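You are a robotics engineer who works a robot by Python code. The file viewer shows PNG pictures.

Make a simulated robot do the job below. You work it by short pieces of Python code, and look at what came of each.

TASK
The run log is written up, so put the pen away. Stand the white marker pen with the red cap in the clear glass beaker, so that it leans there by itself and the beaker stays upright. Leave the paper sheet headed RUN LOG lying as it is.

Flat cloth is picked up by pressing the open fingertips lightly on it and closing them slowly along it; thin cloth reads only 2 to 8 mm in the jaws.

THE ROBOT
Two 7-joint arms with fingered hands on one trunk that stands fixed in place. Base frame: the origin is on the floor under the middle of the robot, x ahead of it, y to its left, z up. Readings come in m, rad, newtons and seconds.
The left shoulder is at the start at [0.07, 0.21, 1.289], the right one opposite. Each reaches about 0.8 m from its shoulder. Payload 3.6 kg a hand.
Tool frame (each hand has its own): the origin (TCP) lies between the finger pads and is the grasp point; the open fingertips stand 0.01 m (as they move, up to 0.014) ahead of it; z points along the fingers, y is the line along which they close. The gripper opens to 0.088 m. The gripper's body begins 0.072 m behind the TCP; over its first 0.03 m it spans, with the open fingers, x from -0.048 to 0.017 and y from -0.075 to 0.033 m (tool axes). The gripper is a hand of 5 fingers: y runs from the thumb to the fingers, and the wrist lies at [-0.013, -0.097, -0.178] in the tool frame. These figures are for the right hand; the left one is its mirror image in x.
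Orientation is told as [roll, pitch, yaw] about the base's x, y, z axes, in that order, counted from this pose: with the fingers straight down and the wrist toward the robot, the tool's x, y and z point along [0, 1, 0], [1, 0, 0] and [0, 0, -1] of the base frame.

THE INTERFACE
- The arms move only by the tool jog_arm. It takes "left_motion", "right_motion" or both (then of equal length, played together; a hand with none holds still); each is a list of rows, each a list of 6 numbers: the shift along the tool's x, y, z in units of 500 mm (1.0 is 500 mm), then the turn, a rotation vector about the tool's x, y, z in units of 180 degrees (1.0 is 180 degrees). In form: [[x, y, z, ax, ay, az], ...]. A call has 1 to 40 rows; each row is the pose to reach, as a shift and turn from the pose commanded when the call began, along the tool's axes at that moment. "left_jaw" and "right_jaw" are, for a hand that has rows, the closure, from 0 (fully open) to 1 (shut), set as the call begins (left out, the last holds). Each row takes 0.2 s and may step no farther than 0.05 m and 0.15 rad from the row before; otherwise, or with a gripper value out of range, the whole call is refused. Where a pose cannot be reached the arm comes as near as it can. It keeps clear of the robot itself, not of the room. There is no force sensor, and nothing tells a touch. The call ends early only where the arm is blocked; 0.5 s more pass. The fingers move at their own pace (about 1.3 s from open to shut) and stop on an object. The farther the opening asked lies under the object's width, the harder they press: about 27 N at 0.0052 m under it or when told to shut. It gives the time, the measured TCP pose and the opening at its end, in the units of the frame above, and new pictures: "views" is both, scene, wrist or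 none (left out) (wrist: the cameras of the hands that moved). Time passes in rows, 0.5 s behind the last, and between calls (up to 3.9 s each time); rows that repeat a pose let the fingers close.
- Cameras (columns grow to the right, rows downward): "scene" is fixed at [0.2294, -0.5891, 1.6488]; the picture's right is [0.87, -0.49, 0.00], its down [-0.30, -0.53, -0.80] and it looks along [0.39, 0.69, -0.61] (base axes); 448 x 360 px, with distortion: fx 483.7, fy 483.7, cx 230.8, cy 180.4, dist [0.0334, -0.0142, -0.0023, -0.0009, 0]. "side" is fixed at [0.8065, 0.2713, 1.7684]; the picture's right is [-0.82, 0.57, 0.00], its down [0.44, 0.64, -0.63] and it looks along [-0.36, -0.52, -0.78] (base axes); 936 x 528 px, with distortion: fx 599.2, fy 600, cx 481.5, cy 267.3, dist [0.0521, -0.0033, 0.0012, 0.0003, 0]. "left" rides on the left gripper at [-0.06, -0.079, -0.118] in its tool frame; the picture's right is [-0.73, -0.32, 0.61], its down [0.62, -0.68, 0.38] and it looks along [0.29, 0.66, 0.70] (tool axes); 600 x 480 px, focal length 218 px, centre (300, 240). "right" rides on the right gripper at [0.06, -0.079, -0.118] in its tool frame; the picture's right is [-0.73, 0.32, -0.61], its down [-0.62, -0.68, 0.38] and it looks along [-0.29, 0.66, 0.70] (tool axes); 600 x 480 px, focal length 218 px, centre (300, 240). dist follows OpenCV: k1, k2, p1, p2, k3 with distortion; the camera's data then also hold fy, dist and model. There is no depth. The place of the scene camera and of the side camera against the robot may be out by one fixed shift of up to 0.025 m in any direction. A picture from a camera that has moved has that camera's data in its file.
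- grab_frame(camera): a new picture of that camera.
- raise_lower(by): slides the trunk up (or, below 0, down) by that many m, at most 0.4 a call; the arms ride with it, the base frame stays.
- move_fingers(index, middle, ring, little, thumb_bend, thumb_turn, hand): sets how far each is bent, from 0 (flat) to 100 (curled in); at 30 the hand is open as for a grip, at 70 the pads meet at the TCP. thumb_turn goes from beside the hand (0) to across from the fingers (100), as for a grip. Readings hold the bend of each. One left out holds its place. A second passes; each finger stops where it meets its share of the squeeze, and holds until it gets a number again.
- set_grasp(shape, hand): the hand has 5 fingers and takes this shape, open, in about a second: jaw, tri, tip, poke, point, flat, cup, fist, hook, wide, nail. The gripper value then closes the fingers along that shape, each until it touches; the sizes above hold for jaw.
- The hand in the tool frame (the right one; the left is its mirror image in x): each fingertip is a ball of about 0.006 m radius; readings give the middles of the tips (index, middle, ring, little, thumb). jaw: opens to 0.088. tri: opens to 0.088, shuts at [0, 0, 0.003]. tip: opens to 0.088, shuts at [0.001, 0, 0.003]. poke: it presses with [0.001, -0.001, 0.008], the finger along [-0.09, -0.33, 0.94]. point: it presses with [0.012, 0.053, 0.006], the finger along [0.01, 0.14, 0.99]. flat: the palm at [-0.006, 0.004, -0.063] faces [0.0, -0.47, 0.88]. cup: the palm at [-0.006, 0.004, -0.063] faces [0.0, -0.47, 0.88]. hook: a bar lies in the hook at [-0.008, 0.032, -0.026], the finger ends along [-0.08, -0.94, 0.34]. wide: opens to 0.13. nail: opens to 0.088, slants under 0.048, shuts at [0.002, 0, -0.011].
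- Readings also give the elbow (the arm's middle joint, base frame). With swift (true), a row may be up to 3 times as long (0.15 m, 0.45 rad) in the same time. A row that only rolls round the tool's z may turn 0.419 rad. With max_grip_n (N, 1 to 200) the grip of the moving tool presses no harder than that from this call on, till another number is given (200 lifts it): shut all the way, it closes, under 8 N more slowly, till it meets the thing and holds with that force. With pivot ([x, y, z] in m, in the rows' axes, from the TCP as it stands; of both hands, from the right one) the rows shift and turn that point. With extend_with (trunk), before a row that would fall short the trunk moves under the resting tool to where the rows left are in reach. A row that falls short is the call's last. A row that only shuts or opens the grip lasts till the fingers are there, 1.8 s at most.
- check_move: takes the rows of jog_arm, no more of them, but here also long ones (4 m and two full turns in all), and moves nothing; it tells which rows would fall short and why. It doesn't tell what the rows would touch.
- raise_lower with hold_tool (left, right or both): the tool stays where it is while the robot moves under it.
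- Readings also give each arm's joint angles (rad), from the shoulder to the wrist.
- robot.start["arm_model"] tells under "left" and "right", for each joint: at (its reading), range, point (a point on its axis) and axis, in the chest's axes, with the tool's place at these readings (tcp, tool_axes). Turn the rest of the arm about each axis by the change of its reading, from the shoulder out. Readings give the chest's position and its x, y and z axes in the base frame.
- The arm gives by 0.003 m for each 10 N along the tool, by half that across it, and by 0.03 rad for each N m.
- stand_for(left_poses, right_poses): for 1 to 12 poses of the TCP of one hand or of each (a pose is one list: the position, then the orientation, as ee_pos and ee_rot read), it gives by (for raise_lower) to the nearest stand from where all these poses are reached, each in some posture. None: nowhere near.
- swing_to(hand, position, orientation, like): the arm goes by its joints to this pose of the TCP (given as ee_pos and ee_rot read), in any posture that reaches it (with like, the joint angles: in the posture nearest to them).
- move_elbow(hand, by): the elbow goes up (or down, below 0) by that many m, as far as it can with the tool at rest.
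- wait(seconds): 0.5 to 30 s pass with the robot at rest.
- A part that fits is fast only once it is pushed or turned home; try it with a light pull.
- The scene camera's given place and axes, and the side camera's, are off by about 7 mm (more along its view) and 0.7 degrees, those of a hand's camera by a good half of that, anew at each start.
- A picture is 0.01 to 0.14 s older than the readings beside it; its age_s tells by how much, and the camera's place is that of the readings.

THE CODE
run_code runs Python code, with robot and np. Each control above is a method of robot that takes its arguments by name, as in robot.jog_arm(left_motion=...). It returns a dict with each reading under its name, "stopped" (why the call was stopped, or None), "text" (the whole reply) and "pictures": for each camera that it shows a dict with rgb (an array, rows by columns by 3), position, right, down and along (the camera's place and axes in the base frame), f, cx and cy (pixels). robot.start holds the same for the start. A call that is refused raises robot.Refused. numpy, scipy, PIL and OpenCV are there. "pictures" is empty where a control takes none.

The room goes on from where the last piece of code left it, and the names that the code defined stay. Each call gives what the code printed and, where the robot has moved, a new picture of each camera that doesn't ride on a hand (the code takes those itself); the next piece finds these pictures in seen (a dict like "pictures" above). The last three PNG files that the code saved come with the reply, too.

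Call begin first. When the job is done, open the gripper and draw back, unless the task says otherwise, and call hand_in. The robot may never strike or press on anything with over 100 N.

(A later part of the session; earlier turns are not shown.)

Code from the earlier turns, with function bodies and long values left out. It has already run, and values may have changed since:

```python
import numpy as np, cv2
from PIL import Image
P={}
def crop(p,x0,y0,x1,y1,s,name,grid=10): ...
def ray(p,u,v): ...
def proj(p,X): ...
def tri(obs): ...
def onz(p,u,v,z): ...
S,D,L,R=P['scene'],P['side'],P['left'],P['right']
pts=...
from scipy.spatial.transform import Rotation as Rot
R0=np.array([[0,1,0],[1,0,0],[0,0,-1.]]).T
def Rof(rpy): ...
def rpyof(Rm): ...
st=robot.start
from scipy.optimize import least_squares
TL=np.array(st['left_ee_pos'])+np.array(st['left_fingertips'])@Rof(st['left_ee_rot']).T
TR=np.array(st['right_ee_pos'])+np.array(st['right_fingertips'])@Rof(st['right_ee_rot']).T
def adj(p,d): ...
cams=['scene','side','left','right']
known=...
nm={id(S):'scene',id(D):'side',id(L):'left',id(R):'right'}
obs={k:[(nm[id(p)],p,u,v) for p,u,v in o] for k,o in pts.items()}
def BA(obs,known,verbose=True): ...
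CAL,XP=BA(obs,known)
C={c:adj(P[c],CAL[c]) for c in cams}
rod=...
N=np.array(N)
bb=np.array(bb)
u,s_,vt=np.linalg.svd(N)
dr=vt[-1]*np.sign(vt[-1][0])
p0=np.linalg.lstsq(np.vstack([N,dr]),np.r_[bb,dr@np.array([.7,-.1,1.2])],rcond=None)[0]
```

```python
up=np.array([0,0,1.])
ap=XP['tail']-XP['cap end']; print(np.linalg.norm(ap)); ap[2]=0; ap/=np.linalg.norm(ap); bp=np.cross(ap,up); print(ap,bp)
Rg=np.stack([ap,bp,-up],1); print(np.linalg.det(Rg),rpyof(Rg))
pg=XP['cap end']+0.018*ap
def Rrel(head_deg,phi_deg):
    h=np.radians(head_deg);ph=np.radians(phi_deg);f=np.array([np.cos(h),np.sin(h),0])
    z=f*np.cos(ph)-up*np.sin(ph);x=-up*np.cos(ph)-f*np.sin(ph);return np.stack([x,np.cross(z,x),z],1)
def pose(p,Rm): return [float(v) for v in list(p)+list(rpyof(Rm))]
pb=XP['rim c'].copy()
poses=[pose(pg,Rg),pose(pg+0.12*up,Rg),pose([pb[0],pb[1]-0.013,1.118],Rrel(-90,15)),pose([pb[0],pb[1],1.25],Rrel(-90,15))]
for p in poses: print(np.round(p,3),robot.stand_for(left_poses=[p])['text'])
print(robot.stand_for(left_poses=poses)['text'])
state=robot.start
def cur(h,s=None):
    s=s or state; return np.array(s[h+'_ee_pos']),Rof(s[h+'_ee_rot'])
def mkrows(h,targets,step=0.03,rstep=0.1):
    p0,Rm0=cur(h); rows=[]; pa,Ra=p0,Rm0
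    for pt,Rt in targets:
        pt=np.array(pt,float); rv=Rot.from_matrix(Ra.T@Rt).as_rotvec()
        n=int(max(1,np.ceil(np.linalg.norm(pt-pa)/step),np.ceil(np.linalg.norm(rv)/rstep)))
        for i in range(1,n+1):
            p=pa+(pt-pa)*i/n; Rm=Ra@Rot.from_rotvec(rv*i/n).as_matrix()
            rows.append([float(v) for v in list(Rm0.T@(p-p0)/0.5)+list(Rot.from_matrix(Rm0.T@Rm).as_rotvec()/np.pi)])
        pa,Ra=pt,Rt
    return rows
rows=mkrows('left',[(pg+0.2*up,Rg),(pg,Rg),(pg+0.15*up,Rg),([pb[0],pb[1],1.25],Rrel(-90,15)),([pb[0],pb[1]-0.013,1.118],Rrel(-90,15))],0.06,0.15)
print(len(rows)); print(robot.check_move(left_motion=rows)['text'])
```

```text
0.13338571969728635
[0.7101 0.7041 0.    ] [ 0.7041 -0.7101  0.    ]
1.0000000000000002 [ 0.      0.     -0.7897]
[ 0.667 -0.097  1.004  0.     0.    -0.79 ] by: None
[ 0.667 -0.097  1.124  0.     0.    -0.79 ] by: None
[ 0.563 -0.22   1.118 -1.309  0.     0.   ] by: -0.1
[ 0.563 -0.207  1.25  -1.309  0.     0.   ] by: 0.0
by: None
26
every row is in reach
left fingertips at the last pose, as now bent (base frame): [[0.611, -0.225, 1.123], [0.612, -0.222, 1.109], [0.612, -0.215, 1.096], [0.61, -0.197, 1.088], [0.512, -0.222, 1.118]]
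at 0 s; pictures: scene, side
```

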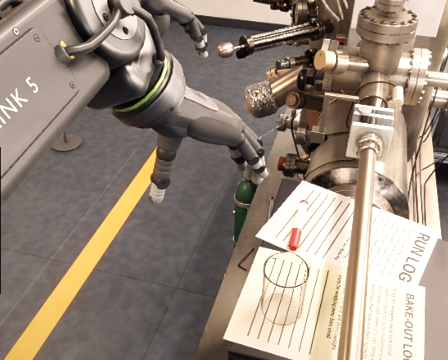

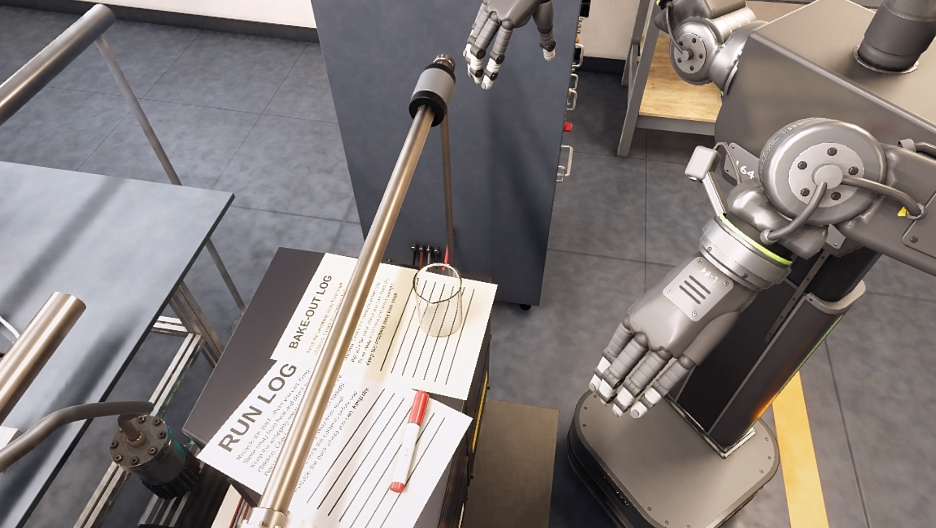

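```python
def upd(r):
    global state
    state=r
    if r.get('stopped'): print('STOPPED',r['stopped'])
    return r
def show(h='left'):
    s=state
    print('t',s['t'],h,'pos',s[h+'_ee_pos'],'rot',s[h+'_ee_rot'],'w',s[h+'_gripper_width'],'\n q',s[h+'_joint angles'],'elbow',s[h+'_elbow'],'chest',s['chest position'],'\n bend',s[h+'_bend'],'tips',s[h+'_fingertips'])
def go(h,targets,step=0.03,rstep=0.1,hold=0,**kw):
    rows=mkrows(h,targets,step,rstep); rows+= [rows[-1]]*hold
    r=robot.jog_arm(**{h+'_motion':rows},**kw); upd(r); 
    p,Rm=cur(h); print('err',p-np.array(targets[-1][0]),Rot.from_matrix(Rm@targets[-1][1].T).as_rotvec())
    return r
p,Rm=cur('right')
rows=mkrows('right',[(p+np.array([-0.07,-0.01,0.0]),Rm)])
print(robot.check_move(right_motion=rows)['text'])
r=go('right',[(p+np.array([-0.07,-0.01,0.0]),Rm)]); show('right')
r=upd(robot.raise_lower(by=-0.07,hold_tool='both')); print(r['text'])
r=upd(robot.set_grasp(shape='tri',hand='left')); show()
```

```text
every row is in reach
right fingertips at the last pose, as now bent (base frame): [[0.379, -0.258, 1.348], [0.38, -0.272, 1.347], [0.38, -0.286, 1.35], [0.378, -0.299, 1.366], [0.28, -0.263, 1.349]]
err [0.0022 0.001  0.    ] [ 0.002 -0.    -0.   ]
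t 1.2 right pos [0.3323, -0.2631, 1.3489] rot [0.004, 0.001, -0.003] w 0.0879 
 q [0.45, 2.145, 0.332, 2.307, 2.061, -1.267, 0.819] elbow [0.0205, -0.465, 1.4613] chest [0.0033, -0.0011, 1.2887] 
 bend [30.0, 30.0, 30.0, 30.0, 30.0, 97.0] tips [[0.0047, 0.0492, 0.0011], [-0.0088, 0.0495, 0.0032], [-0.0229, 0.0506, 0.0005], [-0.0361, 0.0481, -0.0162], [-0.0008, -0.0495, 0.0003]]
t: 2.8
left_ee_pos: [0.5403, 0.1192, 1.3076]
left_ee_rot: [0.002, 0.003, 0.0]
left_gripper_width: 0.0878
left_shape: jaw
left_bend: [30.0, 30.0, 30.0, 30.0, 30.0, 97.0]
left_fingertips: [[-0.0054, 0.0494, 0.0023], [0.0095, 0.0505, 0.0024], [0.0225, 0.05, 0.0007], [0.0354, 0.0475, -0.0167], [0.0003, -0.0501, 0.0017]]
left_joint angles: [2.356, 0.574, -1.808, 1.571, 1.691, -1.412, 0.972]
left_elbow: [0.2664, 0.3536, 1.41]
right_ee_pos: [0.3315, -0.2626, 1.3507]
right_ee_rot: [0.002, 0.002, -0.003]
right_gripper_width: 0.0879
right_shape: jaw
right_bend: [30.0, 30.0, 30.0, 30.0, 30.0, 97.0]
right_fingertips: [[0.0047, 0.0492, 0.0011], [-0.0088, 0.0495, 0.0032], [-0.0229, 0.0506, 0.0005], [-0.0361, 0.0481, -0.0162], [-0.0008, -0.0495, 0.0003]]
right_joint angles: [0.391, 2.255, 0.459, 2.077, 2.213, -1.367, 0.689]
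right_elbow: [0.0187, -0.4398, 1.4218]
trunk travel left (down, up): [-0.755, 0.185]
chest position: [0.002, -0.0016, 1.2212]
chest axes: [[1.0, 0.0, -0.0018], [0.0, 1.0, 0.0006], [0.0018, -0.0006, 1.0]]
t 3.7 left pos [0.5403, 0.1192, 1.3072] rot [0.002, 0.002, 0.0] w 0.0862 
 q [2.356, 0.576, -1.81, 1.573, 1.689, -1.41, 0.974] elbow [0.2689, 0.3529, 1.408] chest [0.002, -0.0015, 1.2214] 
 bend [31.0, 30.0, 92.0, 93.0, 30.0, 97.0] tips [[-0.007, 0.0489, 0.0016], [0.0072, 0.0501, 0.0025], [0.0217, -0.0075, -0.0414], [0.0317, -0.0076, -0.0471], [0.0003, -0.0501, 0.0017]]
at 4 s; pictures: scene, side
```

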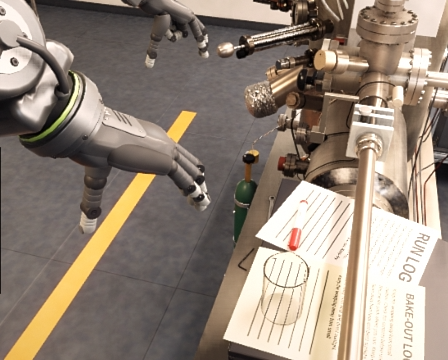

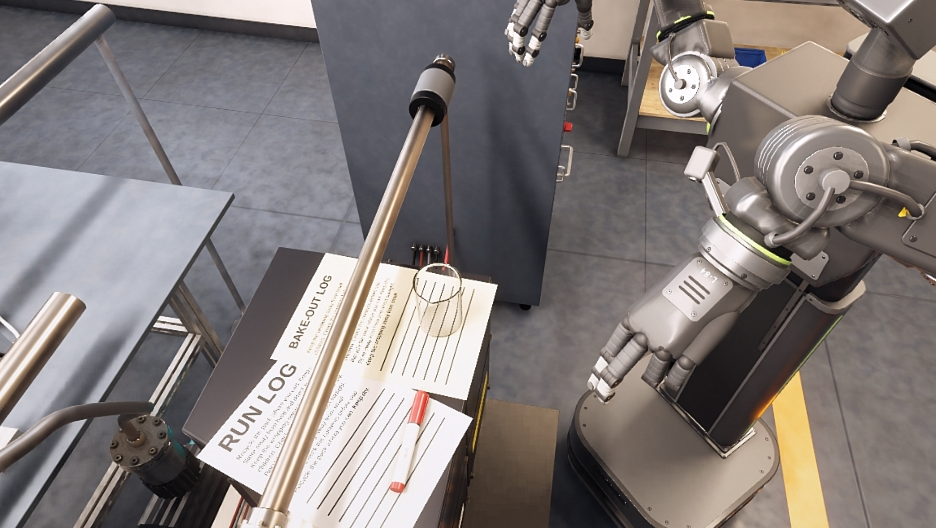

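```python
def fshow(): print(state['left_bend'],state['left_gripper_width'],np.array(state['left_fingertips']).tolist())
for kw in [dict(ring=30,little=30),dict(ring=15,little=15),dict(ring=0,little=0),dict(index=45,middle=45,thumb_bend=45),dict(index=55,middle=55,thumb_bend=55),dict(index=62,middle=62,thumb_bend=62),dict(index=68,middle=68,thumb_bend=68),dict(index=48,middle=48,thumb_bend=48,ring=15,little=15)]:
    upd(robot.move_fingers(hand='left',**kw)); print(kw); fshow()
r=robot.grab_frame(camera='left'); Image.fromarray(r['pictures']['left']['rgb']).resize((1200,960),Image.LANCZOS).save('l.png')
```

```text
{'ring': 30, 'little': 30}
[31.0, 30.0, 47.0, 62.0, 33.0, 97.0] 0.0848 [[-0.007, 0.0489, 0.0016], [0.0072, 0.0501, 0.0025], [0.0232, 0.0332, -0.0034], [0.0317, 0.0203, -0.0154], [0.0003, -0.0501, 0.0017]]
{'ring': 15, 'little': 15}
[31.0, 30.0, 16.0, 26.0, 28.0, 97.0] 0.0848 [[-0.007, 0.0489, 0.0016], [0.0072, 0.0501, 0.0025], [0.0246, 0.0663, -0.0067], [0.0385, 0.0523, -0.0195], [0.0003, -0.0501, 0.0017]]
{'ring': 0, 'little': 0}
[31.0, 30.0, 0.0, 0.0, 34.0, 98.0] 0.085 [[-0.007, 0.0489, 0.0016], [0.0072, 0.0501, 0.0025], [0.0278, 0.0818, -0.0203], [0.0454, 0.0644, -0.0305], [0.0003, -0.0501, 0.0017]]
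{'index': 45, 'middle': 45, 'thumb_bend': 45}
[44.0, 45.0, 0.0, 0.0, 36.0, 97.0] 0.0544 [[-0.0047, 0.0345, 0.0037], [0.0092, 0.0342, 0.0026], [0.0278, 0.0818, -0.0203], [0.0454, 0.0644, -0.0305], [-0.0024, -0.0341, 0.0031]]
{'index': 55, 'middle': 55, 'thumb_bend': 55}
[55.0, 54.0, 0.0, 0.0, 44.0, 97.0] 0.0312 [[-0.0057, 0.0233, 0.0024], [0.0093, 0.023, 0.0043], [0.0278, 0.0818, -0.0203], [0.0454, 0.0644, -0.0305], [-0.0038, -0.0229, 0.0029]]
{'index': 62, 'middle': 62, 'thumb_bend': 62}
[62.0, 62.0, 0.0, 0.0, 48.0, 97.0] 0.0161 [[-0.0046, 0.0155, 0.0035], [0.009, 0.0143, 0.0035], [0.0278, 0.0818, -0.0203], [0.0454, 0.0644, -0.0305], [-0.0057, -0.0159, 0.0035]]
{'index': 68, 'middle': 68, 'thumb_bend': 68}
[69.0, 68.0, 0.0, 0.0, 69.0, 98.0] 0.0023 [[-0.0053, 0.0078, 0.0037], [0.009, 0.0089, 0.0025], [0.0278, 0.0818, -0.0203], [0.0454, 0.0644, -0.0305], [-0.0048, -0.0095, 0.0029]]
{'index': 48, 'middle': 48, 'thumb_bend': 48, 'ring': 15, 'little': 15}
[49.0, 48.0, 15.0, 15.0, 47.0, 98.0] 0.0461 [[-0.0055, 0.0303, 0.0037], [0.0098, 0.03, 0.0041], [0.0248, 0.0674, -0.0064], [0.041, 0.0574, -0.0237], [-0.0029, -0.0319, 0.0012]]
at 14 s; pictures: scene, side, l.png
```

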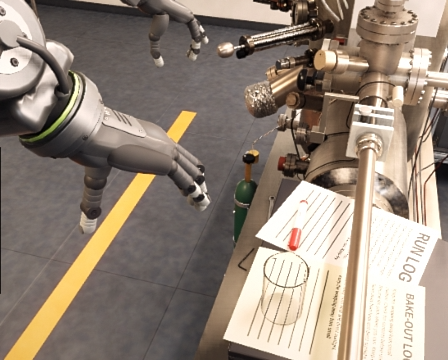

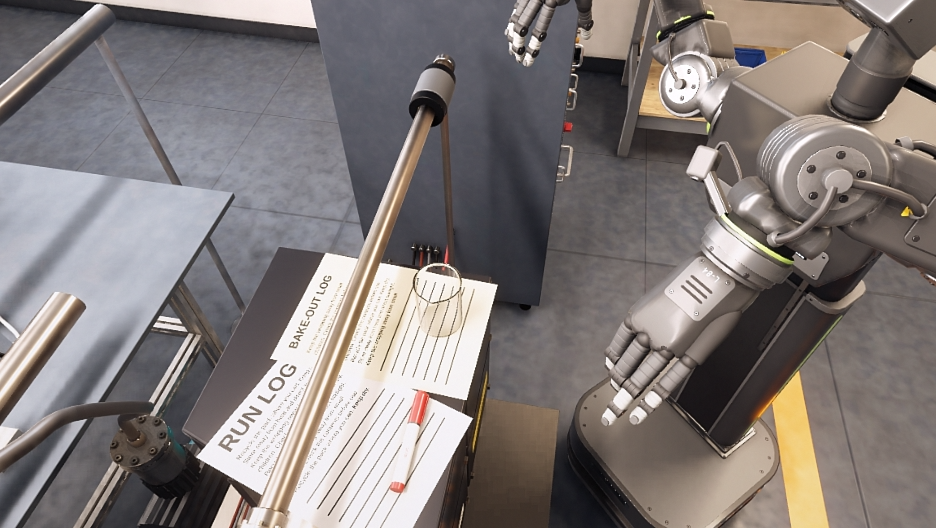

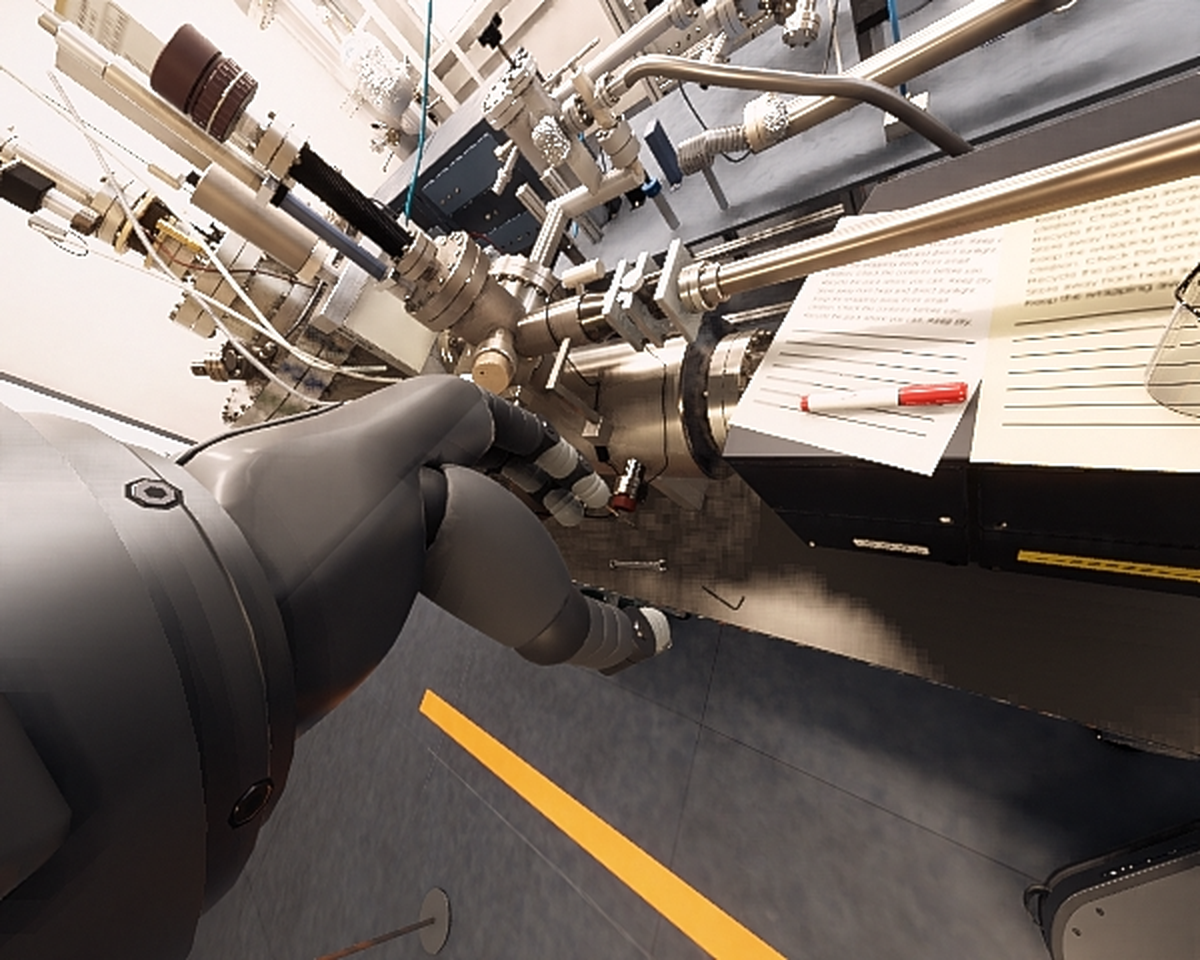

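```python
for kw in [dict(index=62,middle=62,thumb_bend=62,thumb_turn=100),dict(thumb_turn=90),dict(thumb_turn=100,thumb_bend=68)]:
    upd(robot.move_fingers(hand='left',**kw)); print(kw); fshow()
Z=[[0.]*6]
for shp in ['tri','jaw']:
    upd(robot.set_grasp(shape=shp,hand='left'))
    for j in [0.5,0.8,0.95]:
        upd(robot.jog_arm(left_motion=Z*3,left_jaw=j)); print(shp,j); fshow()
    upd(robot.move_fingers(hand='left',ring=10,little=10)); print('ring out'); fshow()
    upd(robot.jog_arm(left_motion=Z*3)); print('jog'); fshow()
```

```text
{'index': 62, 'middle': 62, 'thumb_bend': 62, 'thumb_turn': 100}
[61.0, 62.0, 15.0, 15.0, 48.0, 100.0] 0.0158 [[-0.005, 0.0151, 0.0038], [0.0095, 0.0149, 0.0035], [0.0248, 0.0674, -0.0064], [0.041, 0.0574, -0.0237], [-0.0002, -0.0155, 0.0036]]
{'thumb_turn': 90}
[61.0, 62.0, 15.0, 15.0, 49.0, 94.0] 0.0169 [[-0.005, 0.0151, 0.0038], [0.0095, 0.0149, 0.0035], [0.0248, 0.0674, -0.0064], [0.041, 0.0574, -0.0237], [-0.0108, -0.0162, 0.003]]
{'thumb_turn': 100, 'thumb_bend': 68}
[61.0, 62.0, 15.0, 15.0, 69.0, 100.0] 0.009 [[-0.005, 0.0151, 0.0038], [0.0095, 0.0149, 0.0035], [0.0248, 0.0674, -0.0064], [0.041, 0.0574, -0.0237], [0.0003, -0.0086, 0.0029]]
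tri 0.5
[50.0, 50.0, 95.0, 96.0, 50.0, 100.0] 0.0431 [[-0.0079, 0.0279, 0.0037], [0.0076, 0.0285, 0.003], [0.0209, -0.0059, -0.0465], [0.0318, -0.0074, -0.0525], [0.0, -0.0279, 0.0005]]
tri 0.8
[62.0, 62.0, 95.0, 96.0, 63.0, 100.0] 0.0166 [[-0.0071, 0.0147, 0.003], [0.007, 0.0145, 0.0034], [0.0206, -0.0055, -0.046], [0.0318, -0.0074, -0.0525], [-0.0003, -0.0141, 0.0034]]
tri 0.95
[68.0, 68.0, 96.0, 97.0, 69.0, 100.0] 0.003 [[-0.0072, 0.0084, 0.0036], [0.0076, 0.0077, 0.0019], [0.0205, -0.0064, -0.0467], [0.0318, -0.0069, -0.0526], [0.0002, -0.0077, 0.0034]]
ring out
[68.0, 68.0, 71.0, 74.0, 69.0, 100.0] 0.0033 [[-0.0072, 0.0084, 0.0036], [0.0076, 0.0077, 0.0019], [0.022, 0.0146, -0.0149], [0.0326, 0.0093, -0.0254], [-0.0001, -0.0094, 0.0031]]
jog
[68.0, 68.0, 33.0, 45.0, 69.0, 100.0] 0.0034 [[-0.0072, 0.0084, 0.0036], [0.0076, 0.0077, 0.0019], [0.0239, 0.0483, -0.0068], [0.0374, 0.0378, -0.0191], [-0.0001, -0.0094, 0.0031]]
jaw 0.5
[50.0, 50.0, 50.0, 50.0, 50.0, 100.0] 0.0441 [[-0.0057, 0.0283, 0.0035], [0.0096, 0.0286, 0.0027], [0.0237, 0.029, 0.0002], [0.0354, 0.0295, -0.0104], [0.0002, -0.0292, 0.0024]]
jaw 0.8
[63.0, 63.0, 62.0, 62.0, 62.0, 100.0] 0.0186 [[-0.0047, 0.0141, 0.0029], [0.0084, 0.014, 0.0032], [0.0229, 0.0152, -0.0002], [0.0363, 0.0167, -0.0109], [-0.0008, -0.0146, 0.0019]]
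jaw 0.95
[69.0, 70.0, 68.0, 68.0, 69.0, 100.0] 0.0041 [[-0.0056, 0.0075, 0.0031], [0.0093, 0.0061, 0.0029], [0.0232, 0.008, 0.0002], [0.0365, 0.0097, -0.0094], [0.0004, -0.0037, 0.0016]]
ring out
[68.0, 68.0, 17.0, 15.0, 68.0, 100.0] 0.0029 [[-0.0049, 0.0077, 0.0045], [0.0092, 0.0088, 0.0026], [0.0251, 0.0647, -0.0055], [0.04, 0.0569, -0.0224], [0.0005, -0.0092, 0.002]]
jog
[68.0, 68.0, 10.0, 10.0, 68.0, 100.0] 0.0029 [[-0.0049, 0.0077, 0.0045], [0.0092, 0.0088, 0.0026], [0.0259, 0.0731, -0.0117], [0.0426, 0.0594, -0.0248], [0.0005, -0.0092, 0.002]]
at 33 s; pictures: scene, side
```

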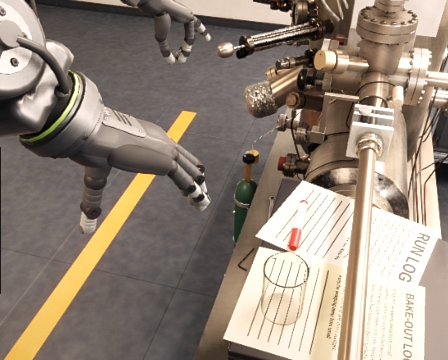

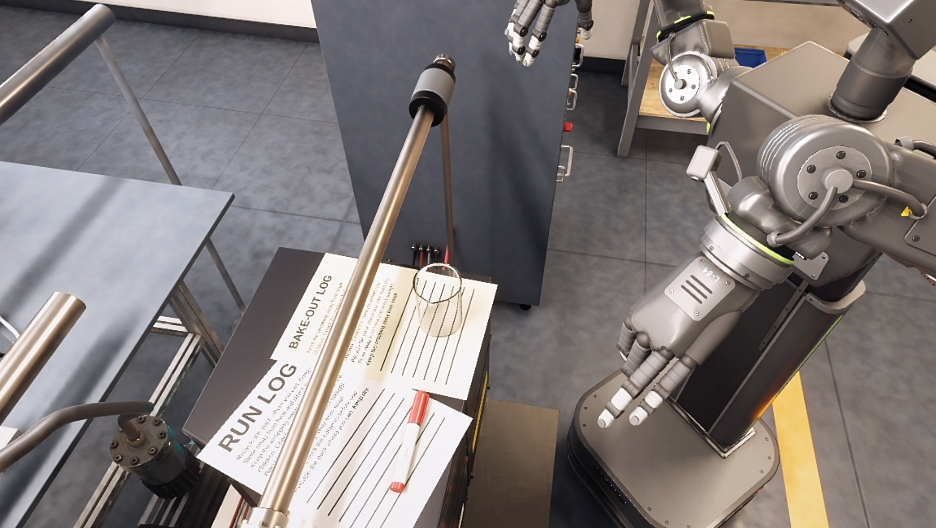

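```python
upd(robot.move_fingers(hand='left',index=49,middle=49,thumb_bend=49,thumb_turn=100,ring=14,little=14)); fshow()
tg=[(pg+0.15*up-0.03*bp,Rg)]
print(robot.check_move(left_motion=mkrows('left',tg+[(pg,Rg)],0.025,0.08))['text'])
r=go('left',tg,0.025,0.08,hold=2); show()
V=[]
def snap(name='l.png',cam='left',s=2):
    r=robot.grab_frame(camera=cam); p=r['pictures'][cam]; p['state']=state; V.append(p)
    im=Image.fromarray(p['rgb']); im.resize((im.width*s,im.height*s),Image.LANCZOS).save(name); print('V',len(V)-1,cam); return p
p=snap()
```

```text
[49.0, 49.0, 13.0, 17.0, 47.0, 100.0] 0.0431 [[-0.0047, 0.0283, 0.004], [0.0107, 0.029, 0.0031], [0.0248, 0.0684, -0.0084], [0.04, 0.0549, -0.0211], [0.0004, -0.0302, 0.0031]]
every row is in reach
left fingertips at the last pose, as now bent (base frame): [[0.684, -0.121, 1.001], [0.695, -0.111, 1.002], [0.734, -0.129, 1.013], [0.735, -0.108, 1.026], [0.646, -0.076, 1.002]]
err [-0.     -0.0021 -0.0001] [ 0.0014 -0.0014  0.0027]
t 37.0 left pos [0.6455, -0.0779, 1.1538] rot [0.002, 0.0, -0.787] w 0.0433 
 q [1.848, 0.045, -1.7, 0.88, 1.827, -1.012, 0.047] elbow [0.3671, 0.1971, 1.2978] chest [0.004, -0.001, 1.217] 
 bend [49.0, 49.0, 13.0, 15.0, 49.0, 99.0] tips [[-0.0054, 0.0293, 0.0044], [0.0107, 0.029, 0.0031], [0.0248, 0.0684, -0.0084], [0.0395, 0.0568, -0.0225], [0.0004, -0.0302, 0.0031]]
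V 0 left
at 37 s; pictures: scene, side, l.png
```

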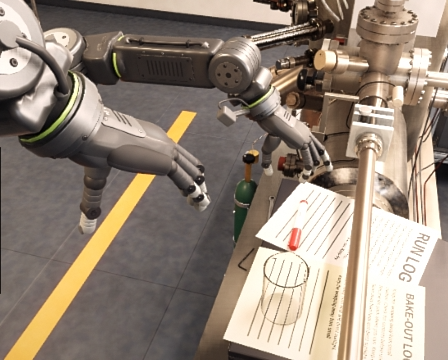

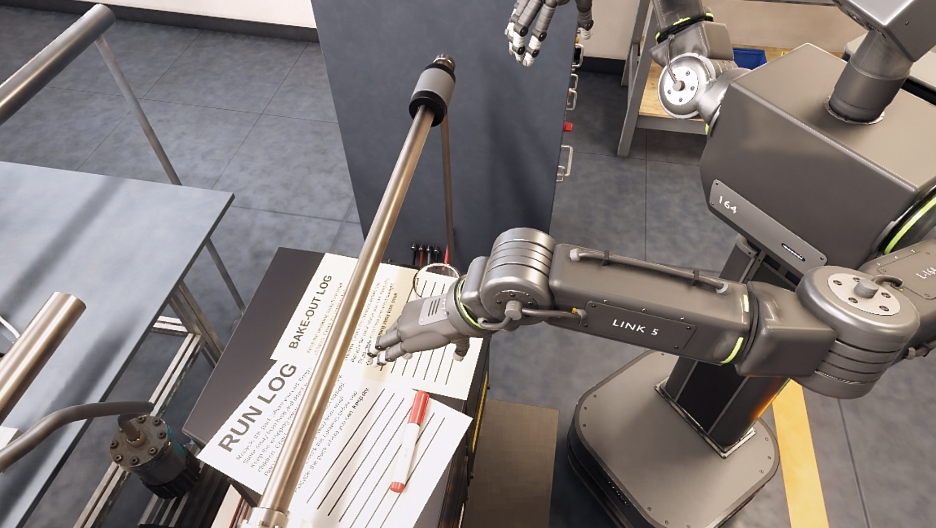

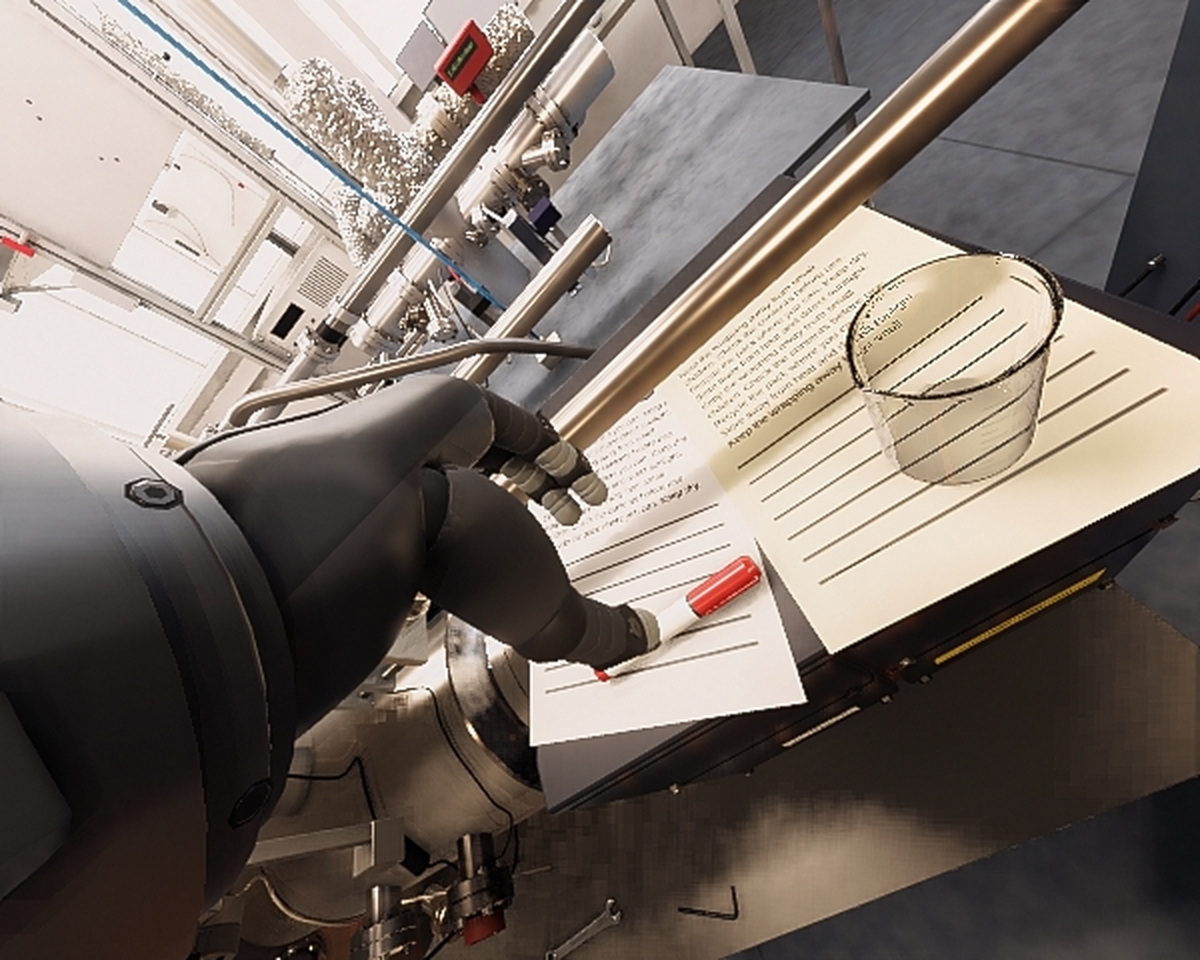

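```python
def overlay(p,cal,items,name,s=2,box=None):
    q=adj(p,cal); im=Image.fromarray(p['rgb']); 
    x0,y0,x1,y1=box or (0,0,im.width,im.height)
    im=np.array(im.crop((x0,y0,x1,y1)).resize(((x1-x0)*s,(y1-y0)*s),Image.BICUBIC)).copy()
    for X,col,line in items:
        uv=((proj(q,X)-[x0,y0]+0.5)*s).round().astype(int)
        if line: cv2.polylines(im,[uv.reshape(-1,1,2).astype(np.int32)],False,col,1,cv2.LINE_AA)
        else:
            for u in uv: cv2.drawMarker(im,tuple(int(a) for a in u),col,cv2.MARKER_CROSS,9,1)
    for x in range((x0//10+1)*10,x1,10):
        X=int((x-x0+0.5)*s); cv2.line(im,(X,0),(X,8),(0,0,255),1)
        if x%20==0 and s>2: cv2.putText(im,str(x),(X-12,20),cv2.FONT_HERSHEY_SIMPLEX,0.4,(0,0,255),1)
    for y in range((y0//10+1)*10,y1,10):
        Y=int((y-y0+0.5)*s); cv2.line(im,(0,Y),(8,Y),(0,0,255),1)
        if y%20==0 and s>2: cv2.putText(im,str(y),(10,Y+4),cv2.FONT_HERSHEY_SIMPLEX,0.4,(0,0,255),1)
    Image.fromarray(im).save(name)
th=np.linspace(0,2*np.pi,60)
def circ(c,r): return np.array(c)+r*np.stack([np.cos(th),np.sin(th),0*th],1)
def tips(s,h='left'): return np.array(s[h+'_ee_pos'])+np.array(s[h+'_fingertips'])@Rof(s[h+'_ee_rot']).T
items=[(np.array(list(XP.values())),(0,200,0),0),(circ(XP['rim c'],0.036),(0,200,0),1),(circ(XP['bottom c'],0.034),(0,200,0),1),(np.array([p0+t*dr for t in np.linspace(-.3,.15,20)]),(0,255,255),1),(tips(state),(255,0,255),0)]
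overlay(V[0],CAL['left'],items,'a.png',4,(250,100,600,390))
rod2=[(C[c],a,b) for c,a,b in rod]+[(adj(V[0],CAL['left']),(285,214),(500,15))]
N=[];bb=[]
for c,a,b in rod2:
    o,d1=ray(c,*a);_,d2=ray(c,*b);n=np.cross(d1,d2);n/=np.linalg.norm(n);N.append(n);bb.append(n@o)
N=np.array(N);bb=np.array(bb);u,s_,vt=np.linalg.svd(N);dr=vt[-1]*np.sign(vt[-1][0])
p0=np.linalg.lstsq(np.vstack([N,dr]),np.r_[bb,dr@np.array([.7,-.1,1.2])],rcond=None)[0]
print('rod',p0,dr,N@p0-bb,N@dr, 'dist from pen',(p0-pg)@bp,'from beaker',(p0-pb)@bp)
```

```text
rod [ 0.7634 -0.1567  1.0947] [0.6952 0.7181 0.0316] [ 0.0002 -0.      0.0017 -0.004   0.0025] [-0.0047 -0.0031 -0.003   0.0072 -0.0061] dist from pen 0.11038803972296461 from beaker 0.1053508220740592
at 37 s; pictures: a.png
```

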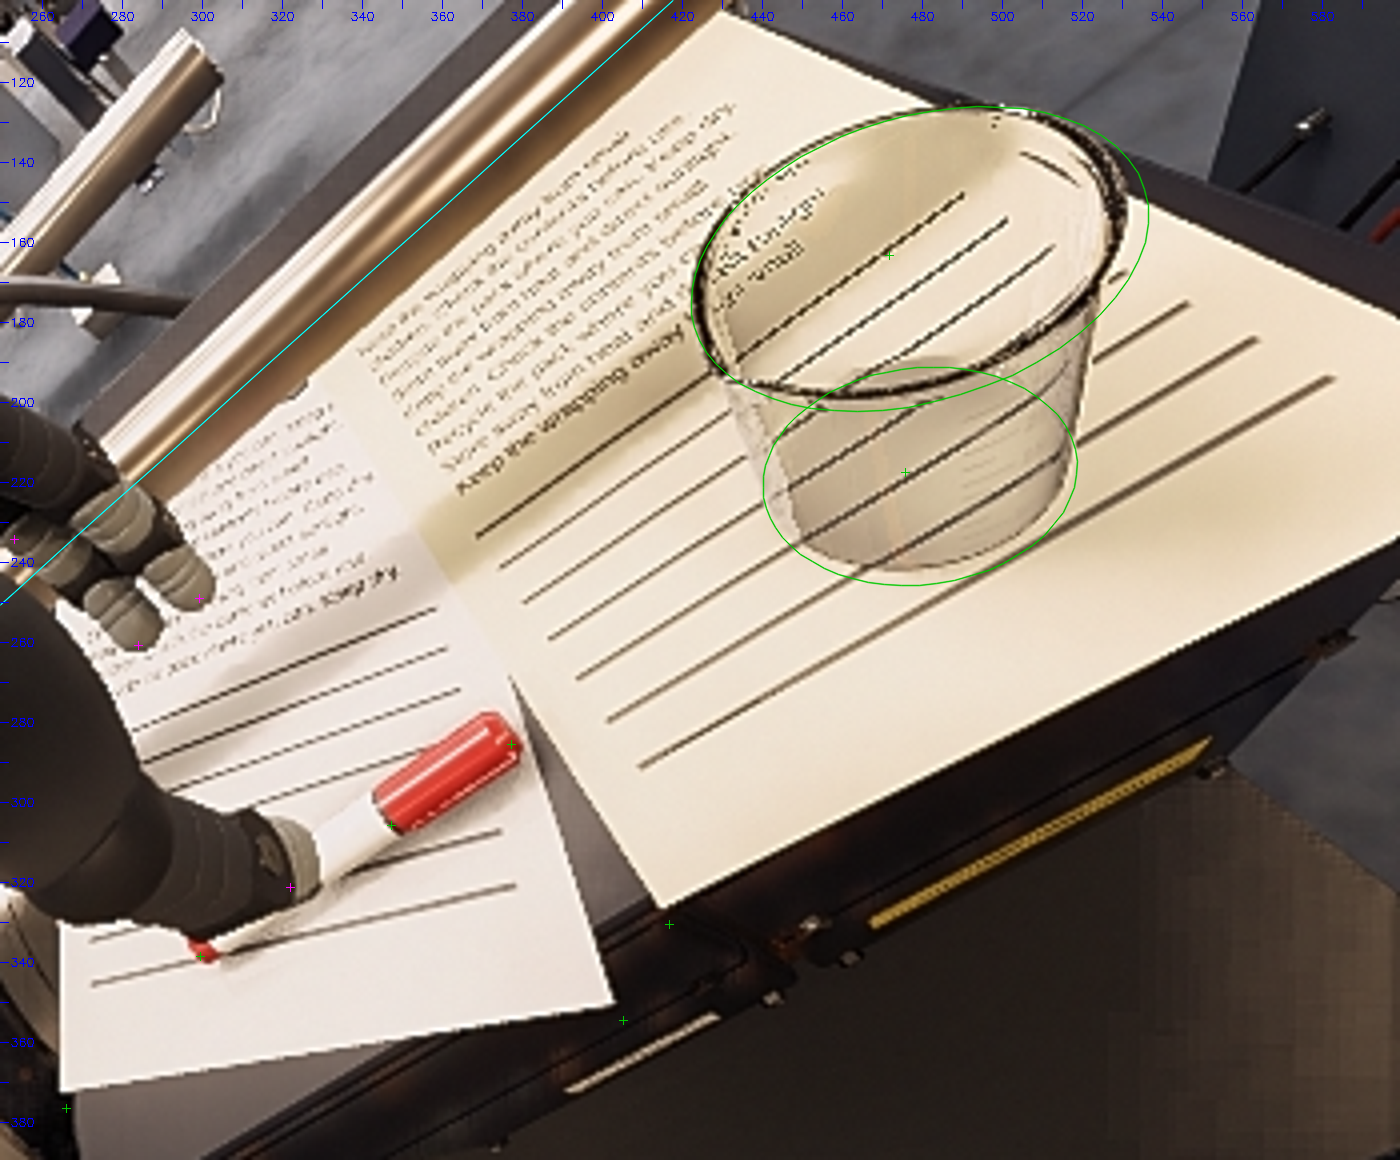

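```python
for c in ['side','scene']: snap('x.png',c,1)
r=go('left',[(pg+0.085*up-0.03*bp-0.02*ap,Rg)],0.02,0.08,hold=2); snap('x.png')
r=go('left',[(pg+0.05*up-0.02*bp,Rg),(pg+0.04*up,Rg)],0.015,0.08,hold=2); show()
snap('x.png'); snap('x.png','side',1); snap('x.png','scene',1); snap('x.png','right',1)
items=items[:3]+[(tips(state),(255,0,255),0)]
overlay(V[4],CAL['left'],items,'a.png',4,(250,100,600,420))
overlay(V[5],CAL['side'],items,'b.png',7,(340,330,500,500))
overlay(V[6],CAL['scene'],items,'c.png',9,(240,150,360,270))
```

```text
V 1 side
V 2 scene
err [-0.      0.0026  0.0003] [ 0.0021  0.0007 -0.0033]
V 3 left
err [ 0.0001 -0.002   0.0006] [-0.0035 -0.0021  0.0037]
t 40.2 left pos [0.6667, -0.0991, 1.0445] rot [-0.001, -0.004, -0.786] w 0.0433 
 q [1.635, -0.072, -1.751, 0.698, 1.775, -0.85, -0.038] elbow [0.3752, 0.1605, 1.2378] chest [0.0035, -0.0004, 1.2223] 
 bend [49.0, 49.0, 13.0, 15.0, 49.0, 99.0] tips [[-0.0054, 0.0293, 0.0044], [0.0107, 0.029, 0.0031], [0.0248, 0.0684, -0.0084], [0.0395, 0.0568, -0.0225], [0.0004, -0.0302, 0.0031]]
V 4 left
V 5 side
V 6 scene
V 7 right
at 40 s; pictures: scene, side, a.png, b.png, c.png
```

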